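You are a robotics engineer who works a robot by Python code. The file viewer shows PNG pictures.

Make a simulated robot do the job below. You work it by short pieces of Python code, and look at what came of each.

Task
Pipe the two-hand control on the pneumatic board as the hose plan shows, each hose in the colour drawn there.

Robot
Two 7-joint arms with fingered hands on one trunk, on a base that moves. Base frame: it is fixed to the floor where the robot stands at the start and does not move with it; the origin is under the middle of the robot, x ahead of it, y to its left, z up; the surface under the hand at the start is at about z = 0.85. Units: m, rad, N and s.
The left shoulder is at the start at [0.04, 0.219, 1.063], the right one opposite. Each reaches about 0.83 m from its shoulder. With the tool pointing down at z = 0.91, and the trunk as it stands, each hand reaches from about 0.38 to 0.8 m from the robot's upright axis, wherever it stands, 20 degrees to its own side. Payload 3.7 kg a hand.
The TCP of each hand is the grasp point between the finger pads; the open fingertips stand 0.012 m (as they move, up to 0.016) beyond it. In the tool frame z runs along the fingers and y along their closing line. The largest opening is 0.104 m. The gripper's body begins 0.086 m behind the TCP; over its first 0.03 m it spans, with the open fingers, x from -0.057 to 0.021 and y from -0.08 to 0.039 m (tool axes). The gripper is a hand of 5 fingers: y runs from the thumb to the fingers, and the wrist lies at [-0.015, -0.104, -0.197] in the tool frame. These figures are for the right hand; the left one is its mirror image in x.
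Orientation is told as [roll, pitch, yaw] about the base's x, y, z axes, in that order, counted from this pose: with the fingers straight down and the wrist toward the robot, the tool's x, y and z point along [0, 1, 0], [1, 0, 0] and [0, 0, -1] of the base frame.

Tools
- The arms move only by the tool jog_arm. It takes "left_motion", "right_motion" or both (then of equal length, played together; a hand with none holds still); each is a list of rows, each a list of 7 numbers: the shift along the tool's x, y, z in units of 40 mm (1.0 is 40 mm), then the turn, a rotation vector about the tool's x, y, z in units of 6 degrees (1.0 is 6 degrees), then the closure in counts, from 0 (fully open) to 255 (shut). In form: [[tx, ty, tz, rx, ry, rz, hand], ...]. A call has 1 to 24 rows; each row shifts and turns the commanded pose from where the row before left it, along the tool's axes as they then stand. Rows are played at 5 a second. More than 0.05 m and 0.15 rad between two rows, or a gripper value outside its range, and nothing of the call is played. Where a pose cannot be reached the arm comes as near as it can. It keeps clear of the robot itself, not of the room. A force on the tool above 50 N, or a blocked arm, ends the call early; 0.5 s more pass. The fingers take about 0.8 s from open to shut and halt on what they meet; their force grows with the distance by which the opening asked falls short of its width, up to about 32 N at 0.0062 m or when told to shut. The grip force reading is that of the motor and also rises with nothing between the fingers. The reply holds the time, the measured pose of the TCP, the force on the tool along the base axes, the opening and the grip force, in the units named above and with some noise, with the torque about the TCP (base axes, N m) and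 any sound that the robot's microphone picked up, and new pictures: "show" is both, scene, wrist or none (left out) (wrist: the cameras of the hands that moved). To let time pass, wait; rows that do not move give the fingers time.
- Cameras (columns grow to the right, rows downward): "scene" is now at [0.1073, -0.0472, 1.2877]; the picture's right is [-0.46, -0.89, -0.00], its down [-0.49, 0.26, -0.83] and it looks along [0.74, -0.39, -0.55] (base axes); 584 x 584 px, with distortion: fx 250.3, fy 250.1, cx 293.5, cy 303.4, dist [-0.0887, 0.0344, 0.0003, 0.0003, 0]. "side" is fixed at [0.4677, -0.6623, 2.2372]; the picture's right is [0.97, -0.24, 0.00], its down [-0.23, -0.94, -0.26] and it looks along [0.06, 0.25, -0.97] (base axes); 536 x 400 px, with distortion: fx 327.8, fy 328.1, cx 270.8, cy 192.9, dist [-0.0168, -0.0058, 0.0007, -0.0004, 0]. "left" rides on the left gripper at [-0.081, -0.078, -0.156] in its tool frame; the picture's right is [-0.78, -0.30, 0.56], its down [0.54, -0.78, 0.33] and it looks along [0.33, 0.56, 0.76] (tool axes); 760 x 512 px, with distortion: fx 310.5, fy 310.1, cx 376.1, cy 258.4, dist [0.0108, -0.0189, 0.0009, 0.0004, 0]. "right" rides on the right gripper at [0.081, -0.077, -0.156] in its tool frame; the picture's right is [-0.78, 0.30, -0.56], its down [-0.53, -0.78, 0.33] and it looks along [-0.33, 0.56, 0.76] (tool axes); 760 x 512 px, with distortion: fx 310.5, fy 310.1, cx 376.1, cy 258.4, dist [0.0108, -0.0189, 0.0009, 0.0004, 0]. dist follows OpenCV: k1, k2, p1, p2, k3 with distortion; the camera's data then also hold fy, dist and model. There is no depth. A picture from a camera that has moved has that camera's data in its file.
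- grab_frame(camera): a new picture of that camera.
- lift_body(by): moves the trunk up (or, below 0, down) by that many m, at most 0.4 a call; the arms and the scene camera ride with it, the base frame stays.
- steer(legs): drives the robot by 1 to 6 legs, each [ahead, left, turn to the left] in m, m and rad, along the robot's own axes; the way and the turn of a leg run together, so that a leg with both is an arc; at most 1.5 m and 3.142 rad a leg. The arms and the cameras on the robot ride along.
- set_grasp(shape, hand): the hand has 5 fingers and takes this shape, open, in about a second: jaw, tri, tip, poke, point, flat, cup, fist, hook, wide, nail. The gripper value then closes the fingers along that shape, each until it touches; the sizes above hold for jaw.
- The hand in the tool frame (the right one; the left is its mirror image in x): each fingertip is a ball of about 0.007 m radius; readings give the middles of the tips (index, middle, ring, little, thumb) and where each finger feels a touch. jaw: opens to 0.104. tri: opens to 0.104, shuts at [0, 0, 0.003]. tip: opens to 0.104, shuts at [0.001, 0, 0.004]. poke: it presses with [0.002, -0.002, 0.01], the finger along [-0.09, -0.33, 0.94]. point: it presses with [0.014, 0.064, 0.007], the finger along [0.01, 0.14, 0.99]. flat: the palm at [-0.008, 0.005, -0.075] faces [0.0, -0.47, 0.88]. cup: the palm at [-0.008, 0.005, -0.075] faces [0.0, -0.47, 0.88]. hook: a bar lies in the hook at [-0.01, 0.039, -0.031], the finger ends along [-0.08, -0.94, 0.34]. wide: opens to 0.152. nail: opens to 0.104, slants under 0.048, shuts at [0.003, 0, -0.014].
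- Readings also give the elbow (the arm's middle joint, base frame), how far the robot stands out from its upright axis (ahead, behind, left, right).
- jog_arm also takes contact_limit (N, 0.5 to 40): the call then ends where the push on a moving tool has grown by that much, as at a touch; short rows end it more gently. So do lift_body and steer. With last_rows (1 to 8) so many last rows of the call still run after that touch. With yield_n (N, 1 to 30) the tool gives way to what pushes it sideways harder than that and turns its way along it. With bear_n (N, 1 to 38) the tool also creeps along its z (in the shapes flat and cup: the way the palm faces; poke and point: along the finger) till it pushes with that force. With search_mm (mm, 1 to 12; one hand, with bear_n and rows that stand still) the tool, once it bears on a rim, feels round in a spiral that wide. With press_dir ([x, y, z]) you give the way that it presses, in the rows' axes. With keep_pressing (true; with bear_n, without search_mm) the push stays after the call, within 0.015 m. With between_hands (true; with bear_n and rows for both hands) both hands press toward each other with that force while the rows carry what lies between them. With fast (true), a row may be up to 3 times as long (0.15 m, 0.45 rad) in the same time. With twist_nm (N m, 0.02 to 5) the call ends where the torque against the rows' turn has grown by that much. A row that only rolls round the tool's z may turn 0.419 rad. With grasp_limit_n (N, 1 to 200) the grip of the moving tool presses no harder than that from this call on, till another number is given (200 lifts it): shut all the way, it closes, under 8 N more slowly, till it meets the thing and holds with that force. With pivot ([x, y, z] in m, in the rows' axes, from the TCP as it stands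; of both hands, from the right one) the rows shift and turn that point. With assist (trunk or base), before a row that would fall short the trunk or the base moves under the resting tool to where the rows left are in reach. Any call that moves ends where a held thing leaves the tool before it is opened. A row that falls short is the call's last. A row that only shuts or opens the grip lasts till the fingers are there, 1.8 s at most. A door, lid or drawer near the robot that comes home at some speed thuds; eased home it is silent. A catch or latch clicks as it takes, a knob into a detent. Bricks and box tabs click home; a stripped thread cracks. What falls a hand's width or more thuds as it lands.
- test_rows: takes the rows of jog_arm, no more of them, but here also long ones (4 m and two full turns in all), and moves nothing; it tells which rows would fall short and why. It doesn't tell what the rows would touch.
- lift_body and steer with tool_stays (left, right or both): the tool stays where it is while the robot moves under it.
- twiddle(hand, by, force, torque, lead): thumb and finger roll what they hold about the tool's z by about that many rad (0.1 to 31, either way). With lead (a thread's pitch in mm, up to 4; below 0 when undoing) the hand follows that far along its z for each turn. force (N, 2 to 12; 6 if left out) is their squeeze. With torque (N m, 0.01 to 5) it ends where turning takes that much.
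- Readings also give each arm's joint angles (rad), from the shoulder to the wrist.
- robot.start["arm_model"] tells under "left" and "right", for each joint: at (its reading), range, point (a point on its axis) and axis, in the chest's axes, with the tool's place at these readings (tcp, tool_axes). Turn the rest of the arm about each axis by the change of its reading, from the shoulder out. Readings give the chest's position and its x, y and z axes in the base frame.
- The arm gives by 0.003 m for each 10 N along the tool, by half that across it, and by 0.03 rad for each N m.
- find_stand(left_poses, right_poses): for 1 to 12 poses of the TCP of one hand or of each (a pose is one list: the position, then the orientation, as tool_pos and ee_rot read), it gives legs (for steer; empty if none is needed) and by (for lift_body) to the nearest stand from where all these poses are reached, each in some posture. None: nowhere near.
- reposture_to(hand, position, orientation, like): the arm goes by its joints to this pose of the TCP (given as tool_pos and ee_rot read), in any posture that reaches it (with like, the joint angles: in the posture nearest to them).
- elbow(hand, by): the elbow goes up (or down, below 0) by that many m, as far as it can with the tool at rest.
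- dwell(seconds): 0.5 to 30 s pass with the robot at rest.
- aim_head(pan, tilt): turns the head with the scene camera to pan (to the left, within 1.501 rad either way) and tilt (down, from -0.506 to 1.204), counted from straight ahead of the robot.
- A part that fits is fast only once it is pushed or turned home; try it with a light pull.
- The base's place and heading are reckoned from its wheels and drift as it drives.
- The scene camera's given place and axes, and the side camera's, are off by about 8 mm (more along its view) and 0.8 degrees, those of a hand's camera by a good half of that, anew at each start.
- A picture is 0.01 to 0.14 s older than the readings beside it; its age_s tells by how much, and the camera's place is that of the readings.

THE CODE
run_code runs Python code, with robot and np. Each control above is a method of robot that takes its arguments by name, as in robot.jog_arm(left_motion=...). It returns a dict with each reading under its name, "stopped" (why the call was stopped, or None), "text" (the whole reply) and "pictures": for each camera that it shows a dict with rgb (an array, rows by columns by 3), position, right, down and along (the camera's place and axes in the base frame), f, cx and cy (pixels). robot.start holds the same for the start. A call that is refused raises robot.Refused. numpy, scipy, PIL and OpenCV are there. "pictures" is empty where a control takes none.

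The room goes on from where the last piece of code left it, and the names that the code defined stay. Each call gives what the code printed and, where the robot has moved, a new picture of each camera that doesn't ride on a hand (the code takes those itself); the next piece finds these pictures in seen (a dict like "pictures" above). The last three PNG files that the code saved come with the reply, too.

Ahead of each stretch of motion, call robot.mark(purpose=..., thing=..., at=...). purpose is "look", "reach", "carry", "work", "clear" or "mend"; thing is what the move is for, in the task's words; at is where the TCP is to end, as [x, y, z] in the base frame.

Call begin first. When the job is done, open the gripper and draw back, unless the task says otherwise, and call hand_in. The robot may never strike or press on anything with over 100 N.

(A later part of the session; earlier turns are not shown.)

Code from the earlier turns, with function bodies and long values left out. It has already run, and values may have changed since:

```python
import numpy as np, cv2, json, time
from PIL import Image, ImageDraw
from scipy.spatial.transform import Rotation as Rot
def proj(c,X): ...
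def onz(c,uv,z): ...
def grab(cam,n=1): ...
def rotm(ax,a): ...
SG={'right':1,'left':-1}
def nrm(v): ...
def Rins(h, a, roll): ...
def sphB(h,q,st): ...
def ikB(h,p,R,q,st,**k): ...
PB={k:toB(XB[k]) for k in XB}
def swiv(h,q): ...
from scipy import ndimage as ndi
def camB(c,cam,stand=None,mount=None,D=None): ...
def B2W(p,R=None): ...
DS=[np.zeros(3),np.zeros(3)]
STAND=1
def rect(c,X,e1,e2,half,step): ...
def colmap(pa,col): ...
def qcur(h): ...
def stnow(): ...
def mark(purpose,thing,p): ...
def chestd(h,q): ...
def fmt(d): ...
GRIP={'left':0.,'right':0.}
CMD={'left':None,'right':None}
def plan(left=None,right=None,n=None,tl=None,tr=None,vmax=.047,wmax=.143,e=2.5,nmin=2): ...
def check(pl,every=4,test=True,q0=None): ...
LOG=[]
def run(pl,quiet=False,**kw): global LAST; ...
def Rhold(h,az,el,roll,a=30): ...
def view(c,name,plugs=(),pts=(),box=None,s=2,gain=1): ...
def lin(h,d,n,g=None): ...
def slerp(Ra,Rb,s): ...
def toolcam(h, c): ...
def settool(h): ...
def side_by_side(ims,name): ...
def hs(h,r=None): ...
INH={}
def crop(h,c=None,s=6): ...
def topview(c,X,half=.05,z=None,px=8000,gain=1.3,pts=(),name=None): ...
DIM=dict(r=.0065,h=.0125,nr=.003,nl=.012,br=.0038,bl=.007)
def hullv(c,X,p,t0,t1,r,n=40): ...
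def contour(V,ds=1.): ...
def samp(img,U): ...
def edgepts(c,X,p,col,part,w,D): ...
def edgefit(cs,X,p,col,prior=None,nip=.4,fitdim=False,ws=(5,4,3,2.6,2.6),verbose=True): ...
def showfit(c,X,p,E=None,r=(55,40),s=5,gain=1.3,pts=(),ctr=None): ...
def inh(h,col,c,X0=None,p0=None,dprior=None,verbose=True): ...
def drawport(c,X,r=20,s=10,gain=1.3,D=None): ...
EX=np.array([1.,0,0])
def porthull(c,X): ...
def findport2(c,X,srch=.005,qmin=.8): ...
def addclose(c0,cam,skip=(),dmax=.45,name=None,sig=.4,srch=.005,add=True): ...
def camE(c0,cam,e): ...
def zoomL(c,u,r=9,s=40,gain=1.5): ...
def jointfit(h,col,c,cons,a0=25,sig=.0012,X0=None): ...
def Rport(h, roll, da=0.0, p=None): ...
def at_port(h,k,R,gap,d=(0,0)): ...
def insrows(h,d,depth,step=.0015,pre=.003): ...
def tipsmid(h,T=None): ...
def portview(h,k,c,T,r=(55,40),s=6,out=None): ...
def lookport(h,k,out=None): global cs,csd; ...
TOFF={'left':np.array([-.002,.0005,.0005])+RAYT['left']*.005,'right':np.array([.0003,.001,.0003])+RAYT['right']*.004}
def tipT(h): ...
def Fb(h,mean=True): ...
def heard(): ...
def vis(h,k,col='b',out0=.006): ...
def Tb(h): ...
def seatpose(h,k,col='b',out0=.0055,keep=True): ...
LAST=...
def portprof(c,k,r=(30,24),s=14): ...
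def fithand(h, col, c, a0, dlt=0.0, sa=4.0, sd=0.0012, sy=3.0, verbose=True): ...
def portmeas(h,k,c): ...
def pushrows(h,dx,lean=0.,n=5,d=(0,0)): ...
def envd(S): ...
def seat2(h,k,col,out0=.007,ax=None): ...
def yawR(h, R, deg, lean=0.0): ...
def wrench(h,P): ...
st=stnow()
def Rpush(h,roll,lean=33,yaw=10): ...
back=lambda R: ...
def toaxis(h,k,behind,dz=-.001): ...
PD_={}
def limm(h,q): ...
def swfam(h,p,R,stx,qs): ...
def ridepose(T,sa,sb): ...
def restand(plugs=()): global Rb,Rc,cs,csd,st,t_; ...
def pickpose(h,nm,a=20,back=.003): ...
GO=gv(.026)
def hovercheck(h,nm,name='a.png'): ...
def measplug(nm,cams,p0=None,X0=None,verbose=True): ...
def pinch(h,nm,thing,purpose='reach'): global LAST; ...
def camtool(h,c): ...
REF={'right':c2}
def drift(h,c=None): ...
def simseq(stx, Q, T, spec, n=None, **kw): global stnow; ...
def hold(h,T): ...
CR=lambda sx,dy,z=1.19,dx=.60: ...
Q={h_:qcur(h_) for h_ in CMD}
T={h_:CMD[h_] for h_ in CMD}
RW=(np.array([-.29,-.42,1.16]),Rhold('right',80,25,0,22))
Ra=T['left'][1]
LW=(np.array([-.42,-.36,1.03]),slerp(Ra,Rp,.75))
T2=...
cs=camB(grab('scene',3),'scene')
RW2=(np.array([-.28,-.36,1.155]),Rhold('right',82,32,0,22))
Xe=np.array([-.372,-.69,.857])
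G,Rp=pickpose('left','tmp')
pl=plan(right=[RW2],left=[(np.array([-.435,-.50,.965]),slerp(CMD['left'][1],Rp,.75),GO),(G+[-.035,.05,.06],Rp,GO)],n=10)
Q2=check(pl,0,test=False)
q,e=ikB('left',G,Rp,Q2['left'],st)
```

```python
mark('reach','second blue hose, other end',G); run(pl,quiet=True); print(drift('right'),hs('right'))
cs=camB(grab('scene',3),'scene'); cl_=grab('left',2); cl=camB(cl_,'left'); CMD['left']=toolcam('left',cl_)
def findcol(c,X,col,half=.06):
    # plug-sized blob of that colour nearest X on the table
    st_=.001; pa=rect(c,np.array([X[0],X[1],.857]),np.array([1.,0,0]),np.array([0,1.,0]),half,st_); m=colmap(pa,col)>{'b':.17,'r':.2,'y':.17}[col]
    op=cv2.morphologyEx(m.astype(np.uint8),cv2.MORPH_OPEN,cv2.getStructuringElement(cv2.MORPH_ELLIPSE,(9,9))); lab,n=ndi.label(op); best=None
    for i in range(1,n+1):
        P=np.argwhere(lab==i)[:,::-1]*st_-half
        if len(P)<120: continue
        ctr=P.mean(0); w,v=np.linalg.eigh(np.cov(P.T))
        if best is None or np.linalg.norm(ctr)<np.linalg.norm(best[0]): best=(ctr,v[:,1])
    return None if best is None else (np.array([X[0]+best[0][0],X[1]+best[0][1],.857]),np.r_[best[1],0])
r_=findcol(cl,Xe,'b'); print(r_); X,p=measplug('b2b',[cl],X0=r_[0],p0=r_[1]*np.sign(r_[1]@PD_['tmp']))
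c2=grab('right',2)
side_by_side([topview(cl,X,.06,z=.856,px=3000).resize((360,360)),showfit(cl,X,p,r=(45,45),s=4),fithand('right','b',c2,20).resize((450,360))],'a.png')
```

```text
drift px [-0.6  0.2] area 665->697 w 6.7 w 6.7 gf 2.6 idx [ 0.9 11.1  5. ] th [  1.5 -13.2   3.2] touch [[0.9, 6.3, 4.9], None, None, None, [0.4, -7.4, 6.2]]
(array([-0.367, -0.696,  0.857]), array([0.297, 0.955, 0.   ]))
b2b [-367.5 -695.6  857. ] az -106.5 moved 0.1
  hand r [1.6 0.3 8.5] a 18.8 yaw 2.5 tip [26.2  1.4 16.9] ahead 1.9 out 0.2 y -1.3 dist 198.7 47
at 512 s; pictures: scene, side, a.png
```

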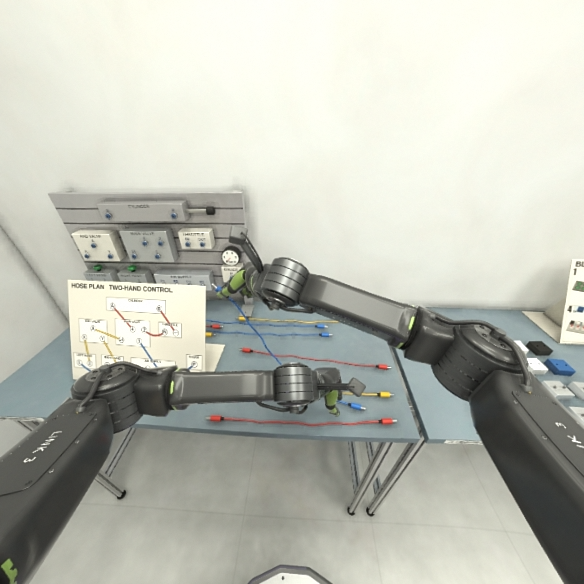

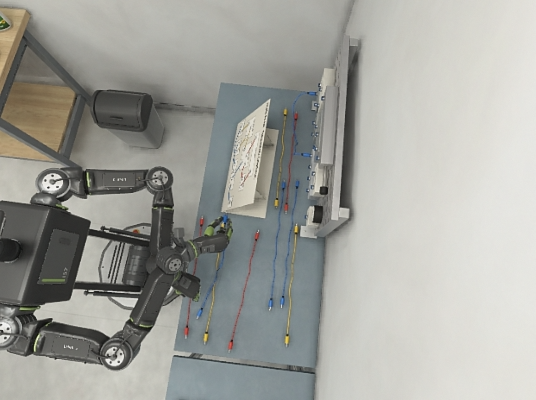

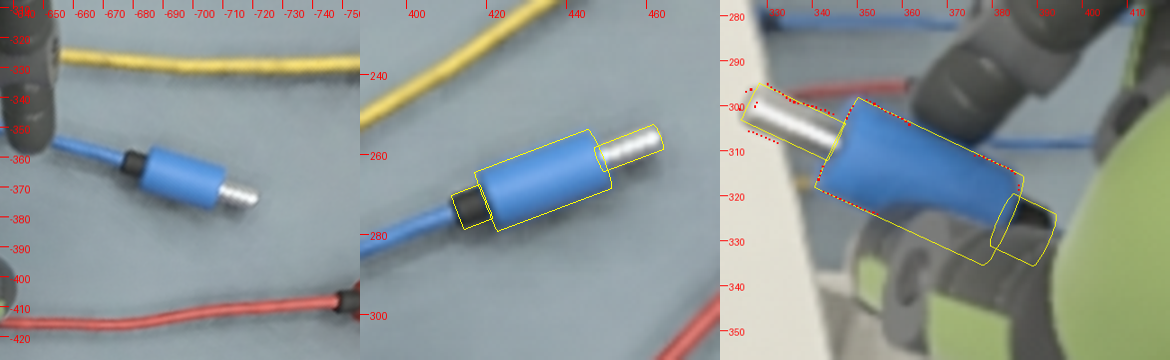

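```python
h='left'; G,Rp=pickpose(h,'b2b')
pl=plan(left=[(G+[-.004,.008,.032],Rp,GO),(G+[0,0,.014],Rp,GO)],n=5); run(pl,quiet=True); hovercheck(h,'b2b')
c1=pinch(h,'b2b','second blue hose, other end'); crop(h,c1,6).save('b.png')
```

```text
b2b [-366.6 -696.2  856.9] az -106.1 moved 1.1
  to go [  3.1   0.2 -14.9] turn 0.6
  down: [860.4 861.9] [-0.3  0.7  0.4] stopped  0.2 -19.8   2.7] touch [[5.8, -23.0, 10.6]]
  shut: [861.1 861.6] [-0.1  0.4  4.2] w 10.1 gf 2.0 idx [-1.3 12.   4.1] th [  0.2 -14.    3. ] touch [[-1.4, 6.4, 3.8], [3.5, -12.4, 8.9]]
at 517 s; pictures: scene, side, a.png, b.png
```

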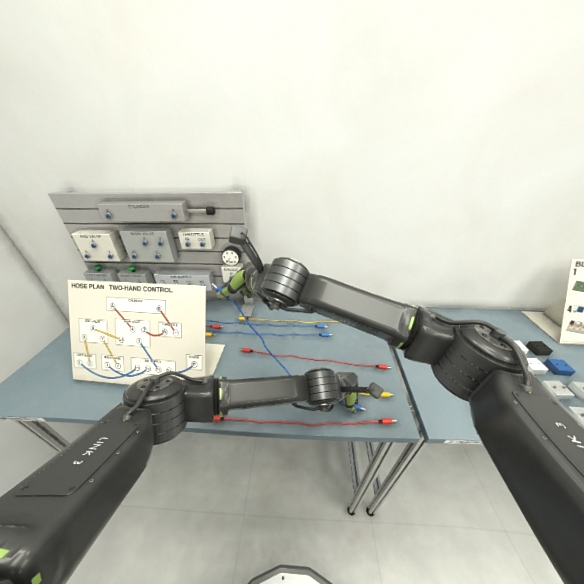

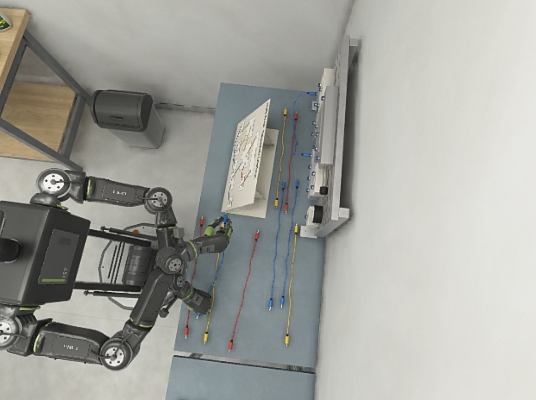

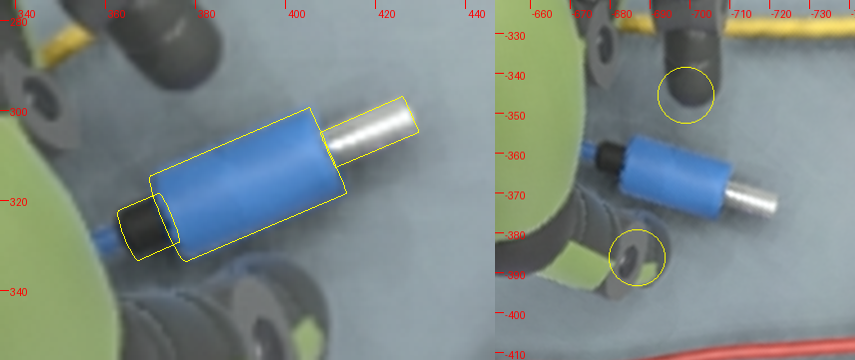

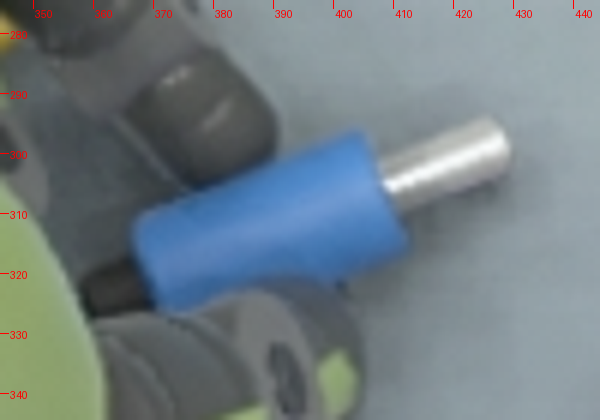

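```python
mark('carry','second blue hose',CMD[h][0]+[0,.003,.02]); run(lin(h,[0,.003,.02],3),quiet=True); print(hs(h))
c2=grab(h,2); REF[h]=c2; side_by_side([crop(h,c2,5),fithand(h,'b',c2,22).resize((437,350))],'a.png'); print(drift('right'))
settool('right'); Rl=CMD['left'][1]; Rr=CMD['right'][1]
RcL2=Rhold('left',-4,12,38,22); RcR2=Rhold('right',4,12,38,22)
sy=st[1]
pl=plan(left=[(np.array([-.395,-.61,.95]),Rhold('left',-100,10,0,22)),(np.array([-.40,-.47,1.04]),Rhold('left',-75,18,8,22)),(np.array([st[0]+.62,sy+.16,1.20]),RcL2)],
        right=[(np.array([-.24,-.47,1.15]),Rhold('right',82,30,0,22)),(np.array([-.22,-.62,1.15]),Rhold('right',68,26,8,22)),(np.array([st[0]+.62,sy-.14,1.20]),RcR2)],tl=[.25,.52,1],tr=[.25,.52,1],n=24)
Q2=check(pl,4,test=False)
```

```text
w 10.1 gf 1.8 idx [-1.3 12.   4.1] th [  0.2 -14.    3. ] touch [[0.9, 6.3, 4.2], None, None, None, [0.0, -7.0, 4.5]]
  hand l [-1.9  0.3  9.3] a 22.0 yaw -0.5 tip [-26.1   0.1  19. ] ahead 1.8 out 0.5 y -1.2 dist 195.7 50
drift px [-0.7  0.2] area 665->695 w 6.6
rows 24
   4 l [-0.39 -0.65  0.92] [ 1.13  0.32 -1.51  1.67 -2.5   0.91 -1.68] sw 76
   4 r [-0.26 -0.42  1.15] [ 1.48  0.24 -1.36  1.41 -2.27  0.8  -1.33] sw 78
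   8 l [-0.4  -0.58  0.97] [ 1.13  0.6  -1.41  1.95 -2.46  0.93 -1.55] sw 76
   8 r [-0.23 -0.51  1.15] [ 1.49  0.44 -1.36  1.45 -2.08  0.78 -1.53] sw 80
   12 l [-0.4  -0.48  1.03] [ 1.16  0.91 -1.26  2.17 -2.32  1.04 -1.35] sw 78
   12 r [-0.22 -0.61  1.15] [ 1.52  0.62 -1.34  1.47 -1.93  0.87 -1.6 ] sw 80
   16 l [-0.38 -0.43  1.09] [ 1.26  0.95 -1.14  2.18 -2.16  1.3  -1.03] sw 76
   16 r [-0.22 -0.65  1.16] [ 1.57  0.66 -1.35  1.51 -1.97  1.07 -1.26] sw 80
   20 l [-0.31 -0.39  1.16] [ 1.42  0.81 -1.07  1.9  -2.02  1.56 -0.77] sw 71
   20 r [-0.23 -0.68  1.18] [ 1.65  0.64 -1.33  1.51 -1.94  1.36 -0.85] sw 80
   24 l [-0.25 -0.38  1.2 ] [ 1.56  0.61 -1.07  1.5  -2.    1.71 -0.64] sw 67
   24 r [-0.25 -0.68  1.2 ] [ 1.71  0.58 -1.31  1.47 -1.87  1.57 -0.57] sw 79
left card 0.113 gus 0.185 board 0.249 table 0.024 wall 0.352 other 0.071 chest 0.104 -err -0.000 lim 0.301
right card 0.106 gus 0.217 board 0.248 table 0.279 wall 0.298 other 0.071 chest 0.112 -err -0.000 lim 0.438
at 519 s; pictures: scene, side, a.png
```

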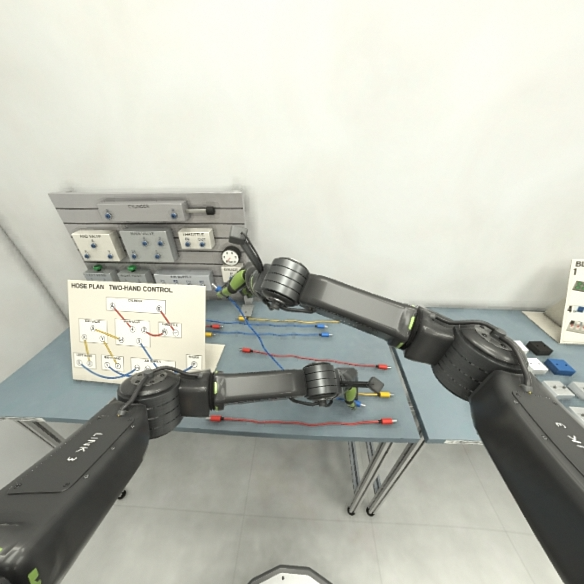

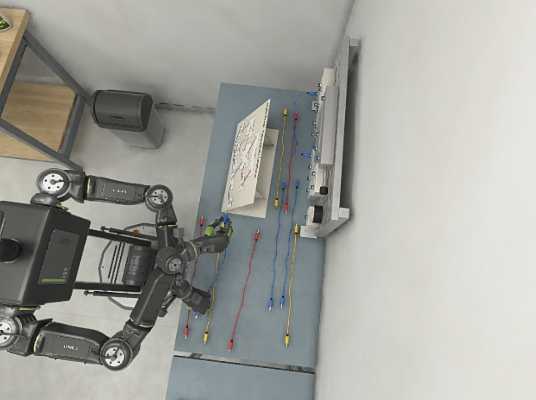

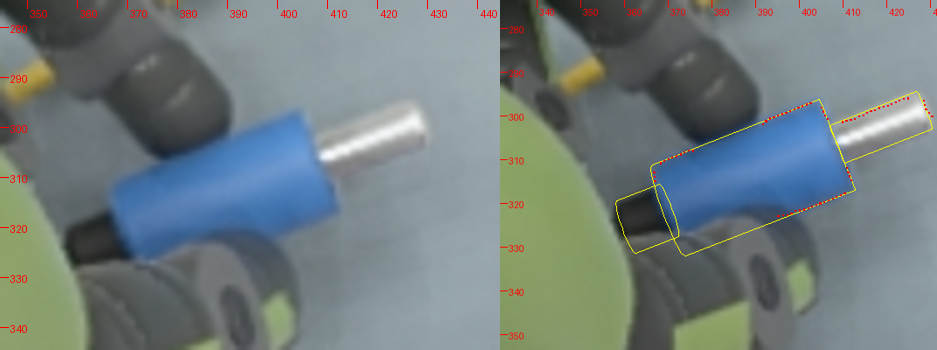

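```python
mark('carry','second blue hose',pl['right']['P'][-1]); run(pl,quiet=True,grasp_limit_n=2.5)
cl_=grab('left',2); cr_=grab('right',2); print(drift('left',cl_),drift('right',cr_))
cs=camB(grab('scene',3),'scene')
side_by_side([fithand('left','b',cl_,20).resize((450,360)),view(cs,None,box=(190,230,400,410),s=2,gain=1.2),fithand('right','b',cr_,19).resize((450,360))],'a.png')
```

```text
drift px [ 0.9 -0.1] area 784->699 w 11.0 drift px [-3.6 -1.1] area 665->598 w 6.6
  hand l [-2.4  0.4  9.2] a 19.3 yaw 1.3 tip [-27.    1.   17.8] ahead 1.9 out 0.3 y -1.3 dist 195.5 51
  hand r [2.8 1.6 8.4] a 15.9 yaw 3.8 tip [27.8  3.3 15.5] ahead 3.1 out -0.1 y -0.2 dist 198.7 40
at 525 s; pictures: scene, side, a.png
```

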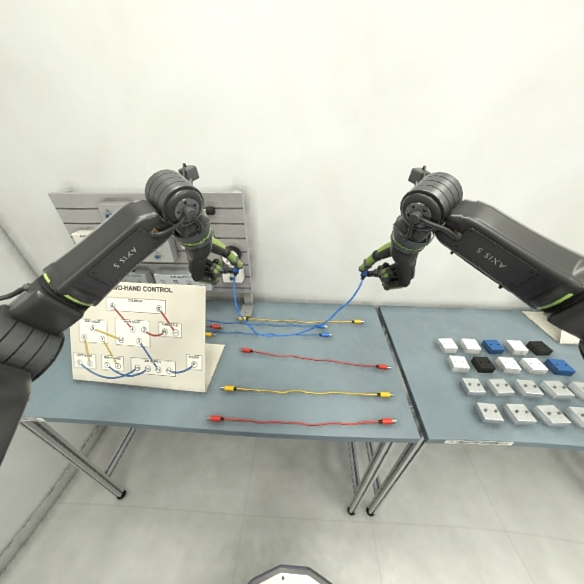

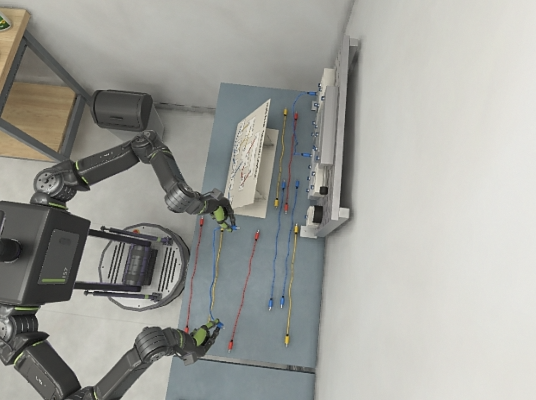

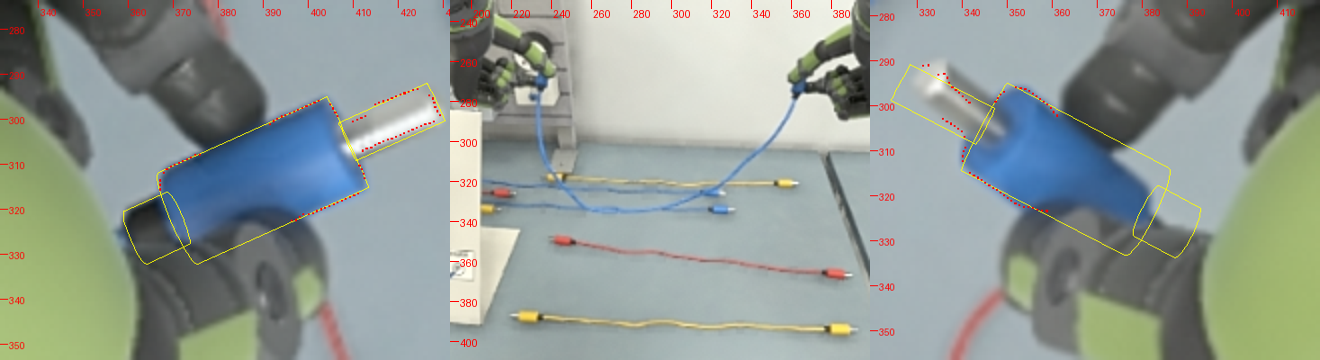

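```python
side_by_side([fithand('left','b',cl_,10,sa=15).resize((500,400)),fithand('right','b',cr_,-5,sa=15,sy=8).resize((500,400))],'a.png'); print(hs('left')); print(hs('right'))
```

```text
hand l [-2.3  0.4  9.1] a 17.0 yaw 0.4 tip [-27.2   0.6  16.7] ahead 1.8 out 0.3 y -1.3 dist 195.5 53
  hand r [ 4.  -0.6  7.1] a -19.5 yaw -3.2 tip [28.5 -2.1 -1.5] ahead 4.2 out 0.9 y -1.9 dist 196.3 58
w 11.0 gf 2.6 idx [-1.3 12.   4.1] th [ -0.2 -13.6   3.3] touch [[0.5, 7.0, 4.7], None, None, None, [0.8, -7.6, 4.2]]
w 6.6 gf 2.4 idx [ 0.9 11.1  5. ] th [  1.5 -13.2   3.2] touch [[1.6, 5.6, 6.0], None, None, None, [0.8, -7.6, 5.1]]
at 525 s; pictures: a.png
```

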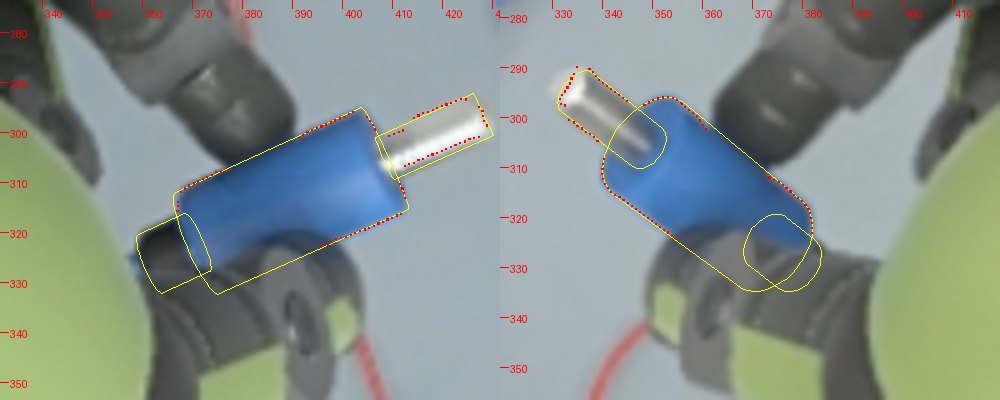

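```python
Q={h_:qcur(h_) for h_ in CMD}; T={h_:CMD[h_] for h_ in CMD}
for az,el,ro in ((4,45,38),(15,45,25),(25,50,15),(4,50,25),(0,55,10)):
    print(az,el,ro); simseq(st,Q,T,dict(left=[(np.array([st[0]+.635,sy+.15,1.23]),Rhold('left',-az,el,ro,22))],right=[(np.array([st[0]+.635,sy-.13,1.23]),Rhold('right',az,el,ro,22))]))
```

```text
4 45 38
rows 7
left card 0.114 gus 0.234 board 0.231 table 0.313 wall 0.331 other 0.236 chest 0.170 -err -0.000 lim 0.312
right card 0.391 gus 0.492 board 0.404 table 0.325 wall 0.331 other 0.236 chest 0.163 -err -0.000 lim 0.417
    {'l': ([1.39, 0.75, -1.07, 1.86, -2.5, 1.33, -0.39], 70), 'r': ([1.58, 0.72, -1.33, 1.83, -2.45, 1.25, -0.24], 81)}
15 45 25
rows 7
left card 0.114 gus 0.234 board 0.230 table 0.321 wall 0.331 other 0.234 chest 0.170 -err -0.000 lim 0.311
right card 0.390 gus 0.492 board 0.404 table 0.325 wall 0.331 other 0.234 chest 0.163 -err -0.000 lim 0.384
    {'l': ([1.43, 0.74, -1.12, 1.86, -2.53, 1.35, -0.5], 72), 'r': ([1.62, 0.71, -1.38, 1.83, -2.48, 1.27, -0.35], 83)}
25 50 15
rows 8
left card 0.112 gus 0.234 board 0.229 table 0.316 wall 0.330 other 0.235 chest 0.170 -err -0.000 lim 0.185
right card 0.390 gus 0.492 board 0.405 table 0.325 wall 0.330 other 0.235 chest 0.163 -err -0.000 lim 0.220
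    {'l': ([1.39, 0.78, -1.15, 1.91, -2.68, 1.26, -0.52], 74), 'r': ([1.59, 0.74, -1.41, 1.88, -2.64, 1.21, -0.36], 84)}
4 50 25
rows 8
left card 0.114 gus 0.234 board 0.231 table 0.319 wall 0.332 other 0.166 chest 0.170 -err -0.000 lim 0.129
right card 0.389 gus 0.492 board 0.402 table 0.325 wall 0.332 other 0.166 chest 0.163 -err -0.000 lim 0.216
    {'l': ([1.46, 0.67, -1.22, 1.89, -2.73, 1.52, -0.27], 76), 'r': ([1.65, 0.63, -1.47, 1.85, -2.65, 1.46, -0.1], 87)}
0 55 10
rows 9
left card 0.114 gus 0.234 board 0.234 table 0.325 wall 0.336 other 0.042 chest 0.158 -err -0.000 lim 0.045
right card 0.384 gus 0.442 board 0.399 table 0.325 wall 0.336 other 0.042 chest 0.145 -err -0.000 lim 0.107
    {'l': ([1.66, 0.51, -1.58, 1.8, -2.82, 1.8, -0.02], 92), 'r': ([1.73, 0.43, -1.65, 1.75, -2.75, 1.78, 0.05], 97)}
at 525 s; pictures: none, as the robot has not moved
```

```python
def drive(*targets,**kw):
    global LAST,STAND
    x,y,hd=LAST['robot x, y, heading']; legs=[]
    for tg in targets:
        tw,Rw=B2W([tg[0],tg[1],0],rotm([0,0,1],tg[2])); dh=np.arctan2(Rw[1,0],Rw[0,0])-hd; dh=(dh+np.pi)%(2*np.pi)-np.pi
        d=rotm([0,0,1],-hd-dh/2)@(tw-np.array([x,y,0])); k=1 if abs(dh)<1e-3 else (dh/2)/np.sin(dh/2)
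        legs.append([float(d[0]*k),float(d[1]*k),float(dh)]); x,y,hd=tw[0],tw[1],hd+dh
    LAST=robot.steer(legs=legs,**kw); CMD['left']=CMD['right']=None; LOG.append(LAST)
    DS.append(np.array(DS[STAND])); STAND=len(DS)-1
    print('stand',np.round(stnow(),3),LAST['stopped'],heard())
pl=plan(left=[(np.array([st[0]+.62,sy+.15,1.23]),Rhold('left',-15,45,25,22))],right=[(np.array([st[0]+.62,sy-.13,1.23]),Rhold('right',15,45,25,22))],n=8)
mark('carry','second blue hose',np.array([-.08,-.10,1.23])); run(pl,quiet=True,grasp_limit_n=3)
drive((-.705,-.50,0),(-.705,.025,0)); restand()
cl_=grab('left',2); cr_=grab('right',2); print(hs('left')[:20],hs('right')[:20])
side_by_side([fithand('left','b',cl_,15,sa=15).resize((450,360)),fithand('right','b',cr_,-20,sa=15,sy=8).resize((450,360))],'a.png')
```

```text
stand [-0.71   0.028  0.001  1.235] None []
  stand fit n 26 shift [ 3.9 -5.2  5.8] rms 0.10
  st [-0.706  0.019  0.006  1.235]
w 7.0 gf 3.0 idx [-0 w 6.0 gf 3.4 idx [ 0
  hand l [-3.7 -1.4  8.5] a 13.3 yaw 1.3 tip [-29.   -0.8  14.5] ahead 2.7 out 0.5 y -2.4 dist 193.8 47
  hand r [ 4.2 -0.6  6.4] a -20.1 yaw -5.0 tip [28.6 -2.8 -2.5] ahead 5.6 out 0.8 y -2.2 dist 195.6 55
at 532 s; pictures: scene, side, a.png
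```

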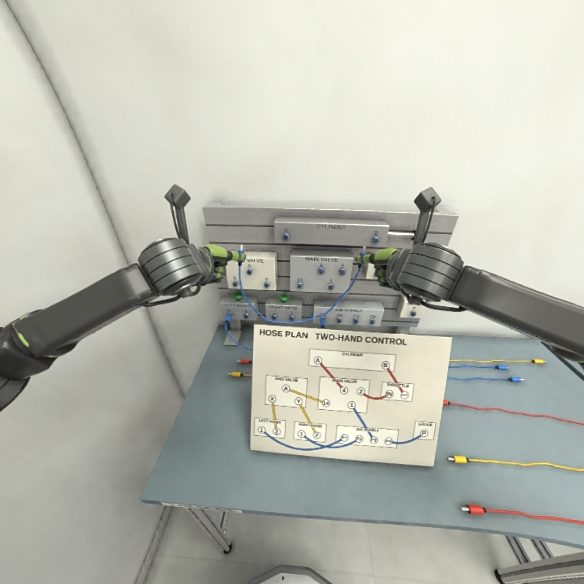

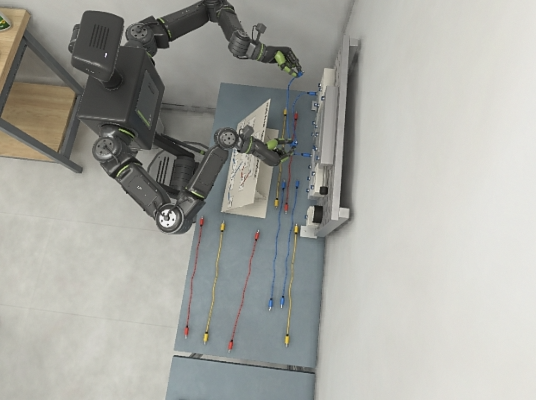

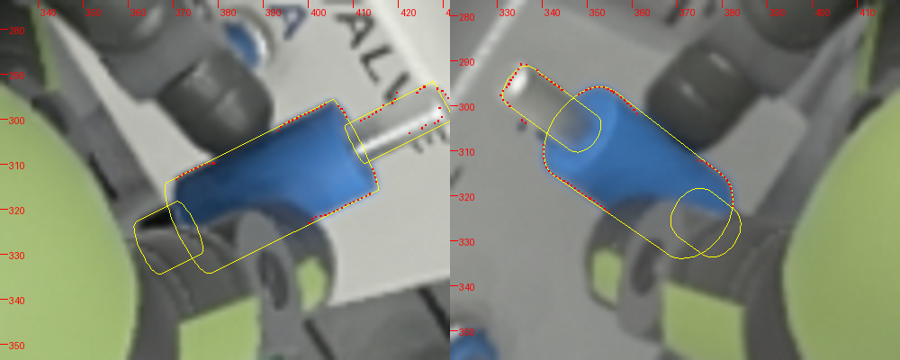

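```python
h='right'; k='P2'; settool('left'); settool('right')
def nvec(h,R): v=np.cross(EX,R[:,1]); v=nrm(v); return v if v[2]>0 else -v
def corner(h,R):
    X,p=INH[h]; P=R@p; n=nvec(h,R); u=nrm(n-P*(n@P)); return R@tipT(h)+u*DIM['nr']
RP=Rins(h,30,34); n_=nvec(h,RP); print('n',n_,'plug dir',RP@INH[h][1],'corner rel TCP',corner(h,RP))
pA=PB[k]+EX*(-.010)-n_*.0105-corner(h,RP); print(pA)
Ra=CMD[h][1]
pl=plan(right=[(np.array([-.058,-.085,1.10]),slerp(Ra,RP,.45)),(pA+[-.008,-.008,.045],slerp(Ra,RP,.92)),(pA,RP)],n=16); Q2=check(pl,4,test=False)
for dx,dn in ((.014,0),(.004,.02)):
    q,e=ikB(h,pA+EX*dx+n_*dn,RP,Q2[h],st); print(q.round(2),e,fmt(envd(sphB(h,q,st))),(pA+EX*dx+n_*dn+RP@camtool(h,cr_)['position']).round(3))
```

```text
n [-0.    -0.559  0.829] plug dir [ 0.638 -0.355  0.683] corner rel TCP [ 0.021 -0.008  0.017]
[-0.03  -0.061  0.955]
rows 16
   4 r [-0.07 -0.09  1.17] [ 1.56  0.67 -1.42  1.81 -2.46  1.33 -0.28] sw 84
   8 r [-0.06 -0.08  1.09] [ 1.48  0.55 -1.45  1.61 -2.35  1.35 -0.28] sw 84
   12 r [-0.04 -0.07  1.01] [ 1.43  0.38 -1.45  1.28 -2.18  1.37 -0.35] sw 83
   16 r [-0.03 -0.06  0.96] [ 1.36  0.26 -1.47  1.06 -2.16  1.31 -0.4 ] sw 82
right card -0.004 gus 0.095 board 0.027 table 0.087 wall 0.134 other 0.192 chest 0.126 -err -0.000 lim 0.381
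[ 1.36  0.22 -1.46  0.95 -2.14  1.28 -0.46] 1.2660830871006037e-05 card -0.004 gus 0.105 board 0.013 table 0.087 wall 0.120 [-0.023 -0.095  1.144]
[ 1.38  0.29 -1.46  1.06 -2.14  1.33 -0.43] 3.8726580881559834e-06 card 0.010 gus 0.094 board 0.023 table 0.103 wall 0.130 [-0.033 -0.106  1.161]
at 532 s; pictures: none, as the robot has not moved
```

```python
def frontview(c,y0,y1,z0,z1,x=.011,px=2200,gain=1.3,name=None):
    ys=np.arange(y1,y0,-1/px); zs=np.arange(z1,z0,-1/px); Y,Z=np.meshgrid(ys,zs); uv=proj(c,np.c_[np.full(Y.size,x),Y.ravel(),Z.ravel()]).reshape(*Y.shape,2).astype(np.float32)
    im=cv2.remap(c['rgb'].astype(np.float32),uv[...,0],uv[...,1],cv2.INTER_CUBIC); im=Image.fromarray(np.clip(255*(np.clip(im,0,255)/255)**(1/gain),0,255).astype(np.uint8)); d=ImageDraw.Draw(im)
    for y in np.arange(np.ceil(y0*50),y1*50)/50: u=(y1-y)*px; d.line([u,0,u,8],fill=(255,0,0)); d.text((u+2,8),'%d'%round(y*1000),fill=(255,0,0))
    for z in np.arange(np.ceil(z0*50),z1*50)/50: v=(z1-z)*px; d.line([0,v,8,v],fill=(255,0,0)); d.text((10,v-4),'%d'%round(z*1000),fill=(255,0,0))
    if name: im.save(name)
    return im
cs=camB(grab('scene',6),'scene'); frontview(cs,-.36,.32,.94,1.31,px=1900,name='a.png')
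```

```text
at 532 s; pictures: a.png
```

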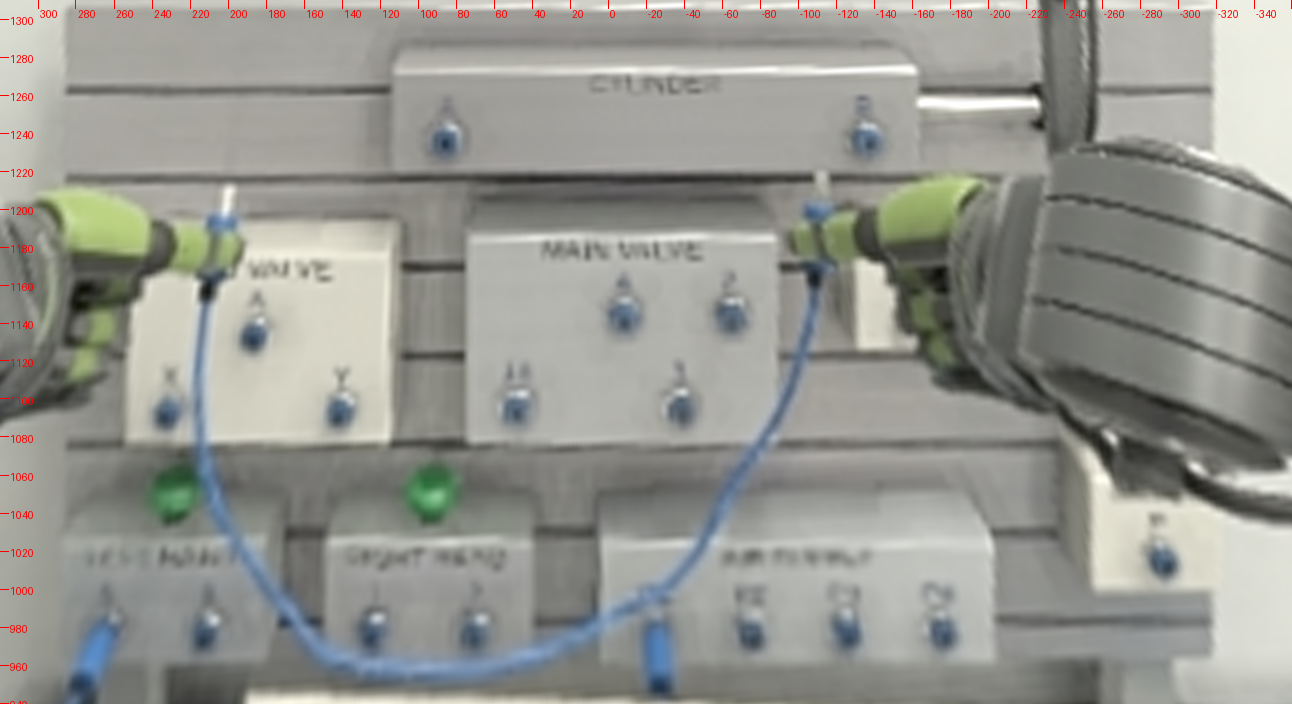

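```python
RP=Rins(h,33,32); n_=nvec(h,RP); EDGE=np.array([.0155,-.072,1.076])
pA=EDGE+[-.016,0,-.005]-corner(h,RP); Ra=CMD[h][1]
pl=plan(right=[(np.array([-.056,-.085,1.13]),slerp(Ra,RP,.45)),(pA+[-.012,-.003,.012],slerp(Ra,RP,.93)),(pA,RP)],n=13); Q2=check(pl,0,test=False); print(pA)
mark('mend','second blue hose: level the tilted plug',pA); run(pl,quiet=True)
cr_=grab(h,2); CMD[h]=toolcam(h,cr_); c=camB(cr_,h); im=fithand(h,'b',cr_,-20,sa=15,sy=8)
print('corner-edge',((CMD[h][0]+corner(h,CMD[h][1])-EDGE)*1000).round(1),hs(h))
v=view(c,None,box=(220,220,420,380),s=3.2,gain=1.3,pts=[[.011,y,1.076] for y in np.arange(-.089,-.03,.01)]+[CMD[h][0]+corner(h,CMD[h][1])])
side_by_side([im.resize((640,512)),v],'a.png')
```

```text
rows 13
right card 0.036 gus 0.142 board 0.018 table 0.184 wall 0.125 other 0.166 chest 0.128 -err -0.000 lim 0.382
[-0.021 -0.064  1.053]
  hand r [ 4.7 -0.7  5.8] a -20.7 yaw -3.0 tip [29.  -2.1 -3.4] ahead 5.5 out 0.8 y -2.6 dist 194.8 53
corner-edge [-17.1  -0.4  -1. ] w 7.2 gf 3.3 idx [ 0.5 11.1  3.4] th [  1.  -12.    3.3] touch [[0.7, 6.7, 4.3], None, None, None, [0.1, -6.4, 5.1]]
at 536 s; pictures: scene, side, a.png
```

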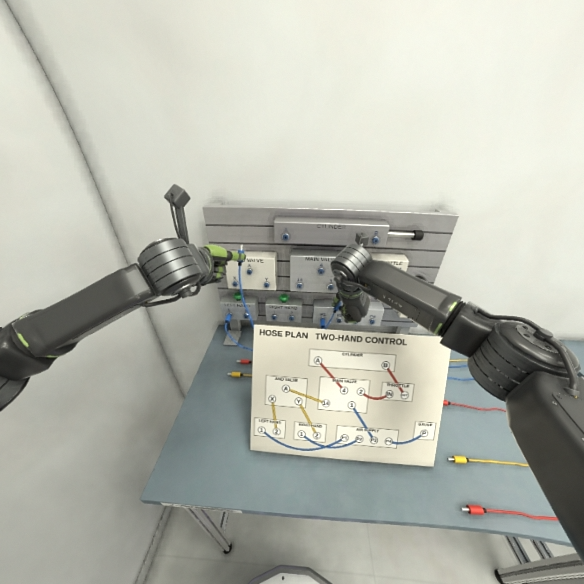

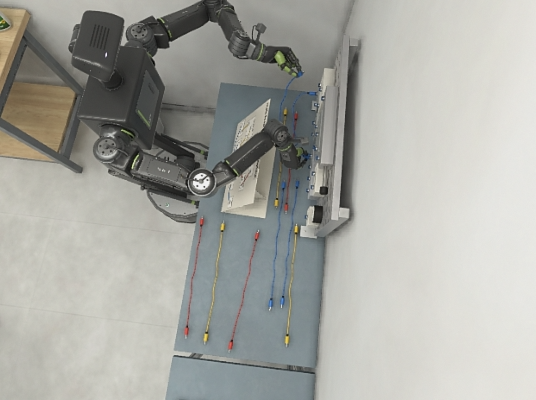

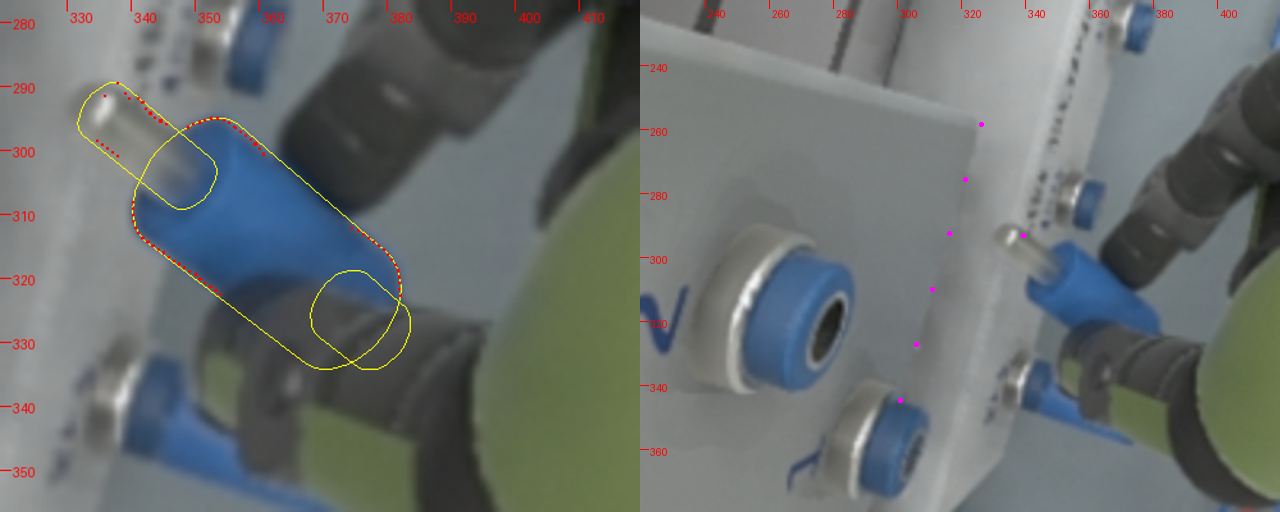

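```python
def rowsP(h,P,R=None,g=None):
    p,R_=CMD[h]; P=np.array([p]+list(P)); Rs=np.array([R_]*len(P)) if R is None else np.array([R_]+list(R))
    dp=np.einsum('nji,nj->ni',Rs[:-1],np.diff(P,axis=0)); dr=Rot.from_matrix(np.einsum('nji,njk->nik',Rs[:-1],Rs[1:])).as_rotvec()
    return {h:dict(P=P,R=Rs,rows=np.c_[dp/.04,np.degrees(dr)/6,np.full(len(P)-1,GRIP[h]) if g is None else g])}
def levelrows(h,E,a1,n=8):
    p,R=CMD[h]; X,pt=INH[h]; m=np.array(LAST[h+'_fingertips'])[[0,4]].mean(0)+TOFF[h]; a0=np.degrees(np.arctan2(pt[2],pt[0]*SG[h])); cT=R.T@corner(h,R)
    P=[E+[-.008,0,-.0045]-R@cT,E+[0,0,-.004]-R@cT,E-R@cT]
    for a in np.linspace(a0,a1,n+1)[1:]:
        Q=Rot.from_rotvec(np.array([0,1.,0])*np.radians(a0-a)*SG[h]).as_matrix(); P.append(E-R@(m+Q@(cT-m)))
    return rowsP(h,P)
pl=levelrows(h,EDGE+[.0012,0,0],30); print((pl[h]['P']*1000).round(0).tolist()); check(pl,0,test=False)
assert pl[h]['P'][-1][2]>pl[h]['P'][3][2]+.015
run(pl,quiet=True,contact_limit=3)
cr_=grab(h,2); CMD[h]=toolcam(h,cr_); c=camB(cr_,h); im=fithand(h,'b',cr_,25,sa=15,sy=5); print(hs(h)); im.save('a.png')
```

```text
[[-22.0, -63.0, 1057.0], [-11.0, -63.0, 1053.0], [-3.0, -63.0, 1054.0], [-3.0, -63.0, 1058.0], [-6.0, -64.0, 1059.0], [-9.0, -65.0, 1061.0], [-11.0, -67.0, 1064.0], [-13.0, -68.0, 1066.0], [-15.0, -70.0, 1069.0], [-16.0, -71.0, 1071.0], [-17.0, -73.0, 1074.0], [-18.0, -75.0, 1077.0]]
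rows 11
right card 0.067 gus 0.148 board 0.001 table 0.184 wall 0.108 other 0.163 chest 0.123 -err -0.000 lim 0.512
STOPPED stopped in row 11 (right hand): the held thing left the tool; the commanded pose is now the measured one
  ! right joints allow a turn about the tool's z of: [0.873, -1.396]
  ! heard: thud, thud
  ! stopped in row 11 (right hand): the held thing left the tool; the commanded pose is now the measured one
r p [ -15.5  -70.5 1069.7] F [-0.1  0.4  0.3] T [ 0.03 -0.01 -0.02] w 0.0000 gf 3 q [ 1.53  0.27 -1.4   1.06 -2.12  1.48 -0.45] sw 81 dev [ 2.3  4.4 -7.3] 0.2deg
  hand r [ 6.6 -2.7 11.4] a 25.0 yaw 0.0 tip [30.2 -2.7 22.4] ahead 8.1 out -0.0 y -6.0 dist 198.0 0
w 0.0 gf 3.0 idx [1.3 7.3 4.7] th [-0.1 -5.8  4.1] touch None
at 539 s; pictures: scene, side, a.png
```

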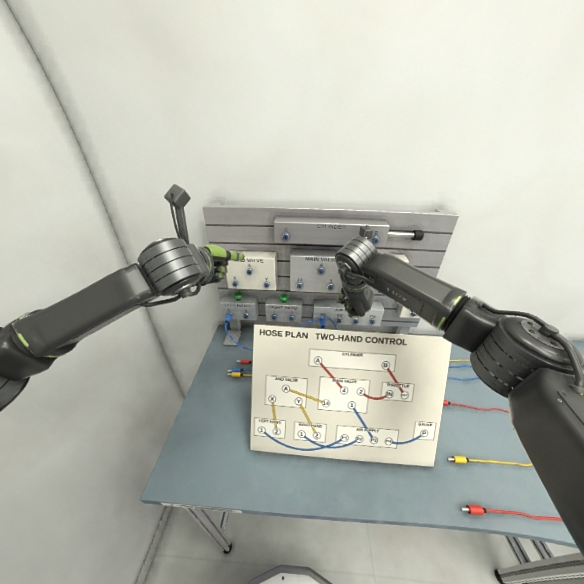

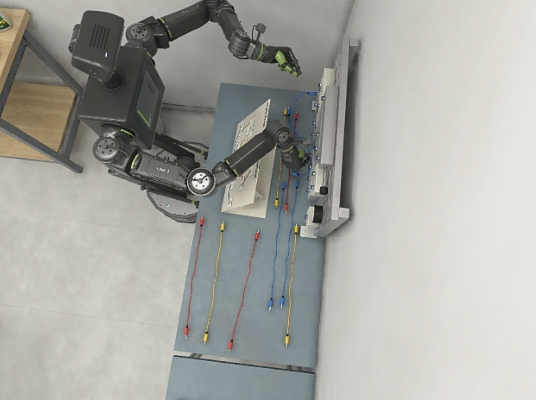

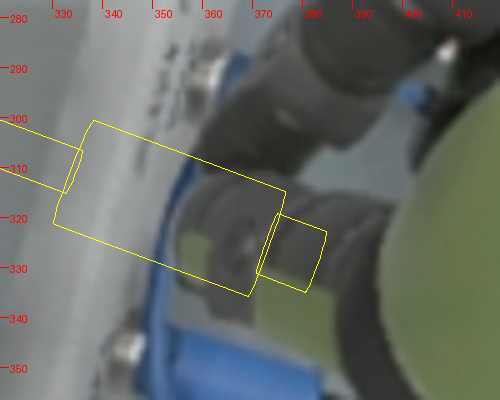

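```python
cl_=grab('left',2); cr_=grab('right',2); cs=camB(grab('scene',4),'scene'); csd=camB(grab('side',4),'side'); print(hs('left'))
view(camB(cr_,'right'),'a.png',s=1.5,gain=1.3); view(camB(cl_,'left'),'b.png',s=1.5,gain=1.3)
side_by_side([view(csd,None,box=(250,80,350,240),s=5,gain=1.2),view(cs,None,box=(205,290,285,390),s=8,gain=1.2)],'c.png')
```

```text
w 6.3 gf 3.6 idx [-1.5  6.8  2.9] th [ 0.2 -7.9  1.9] touch None
at 539 s; pictures: a.png, b.png, c.png
```

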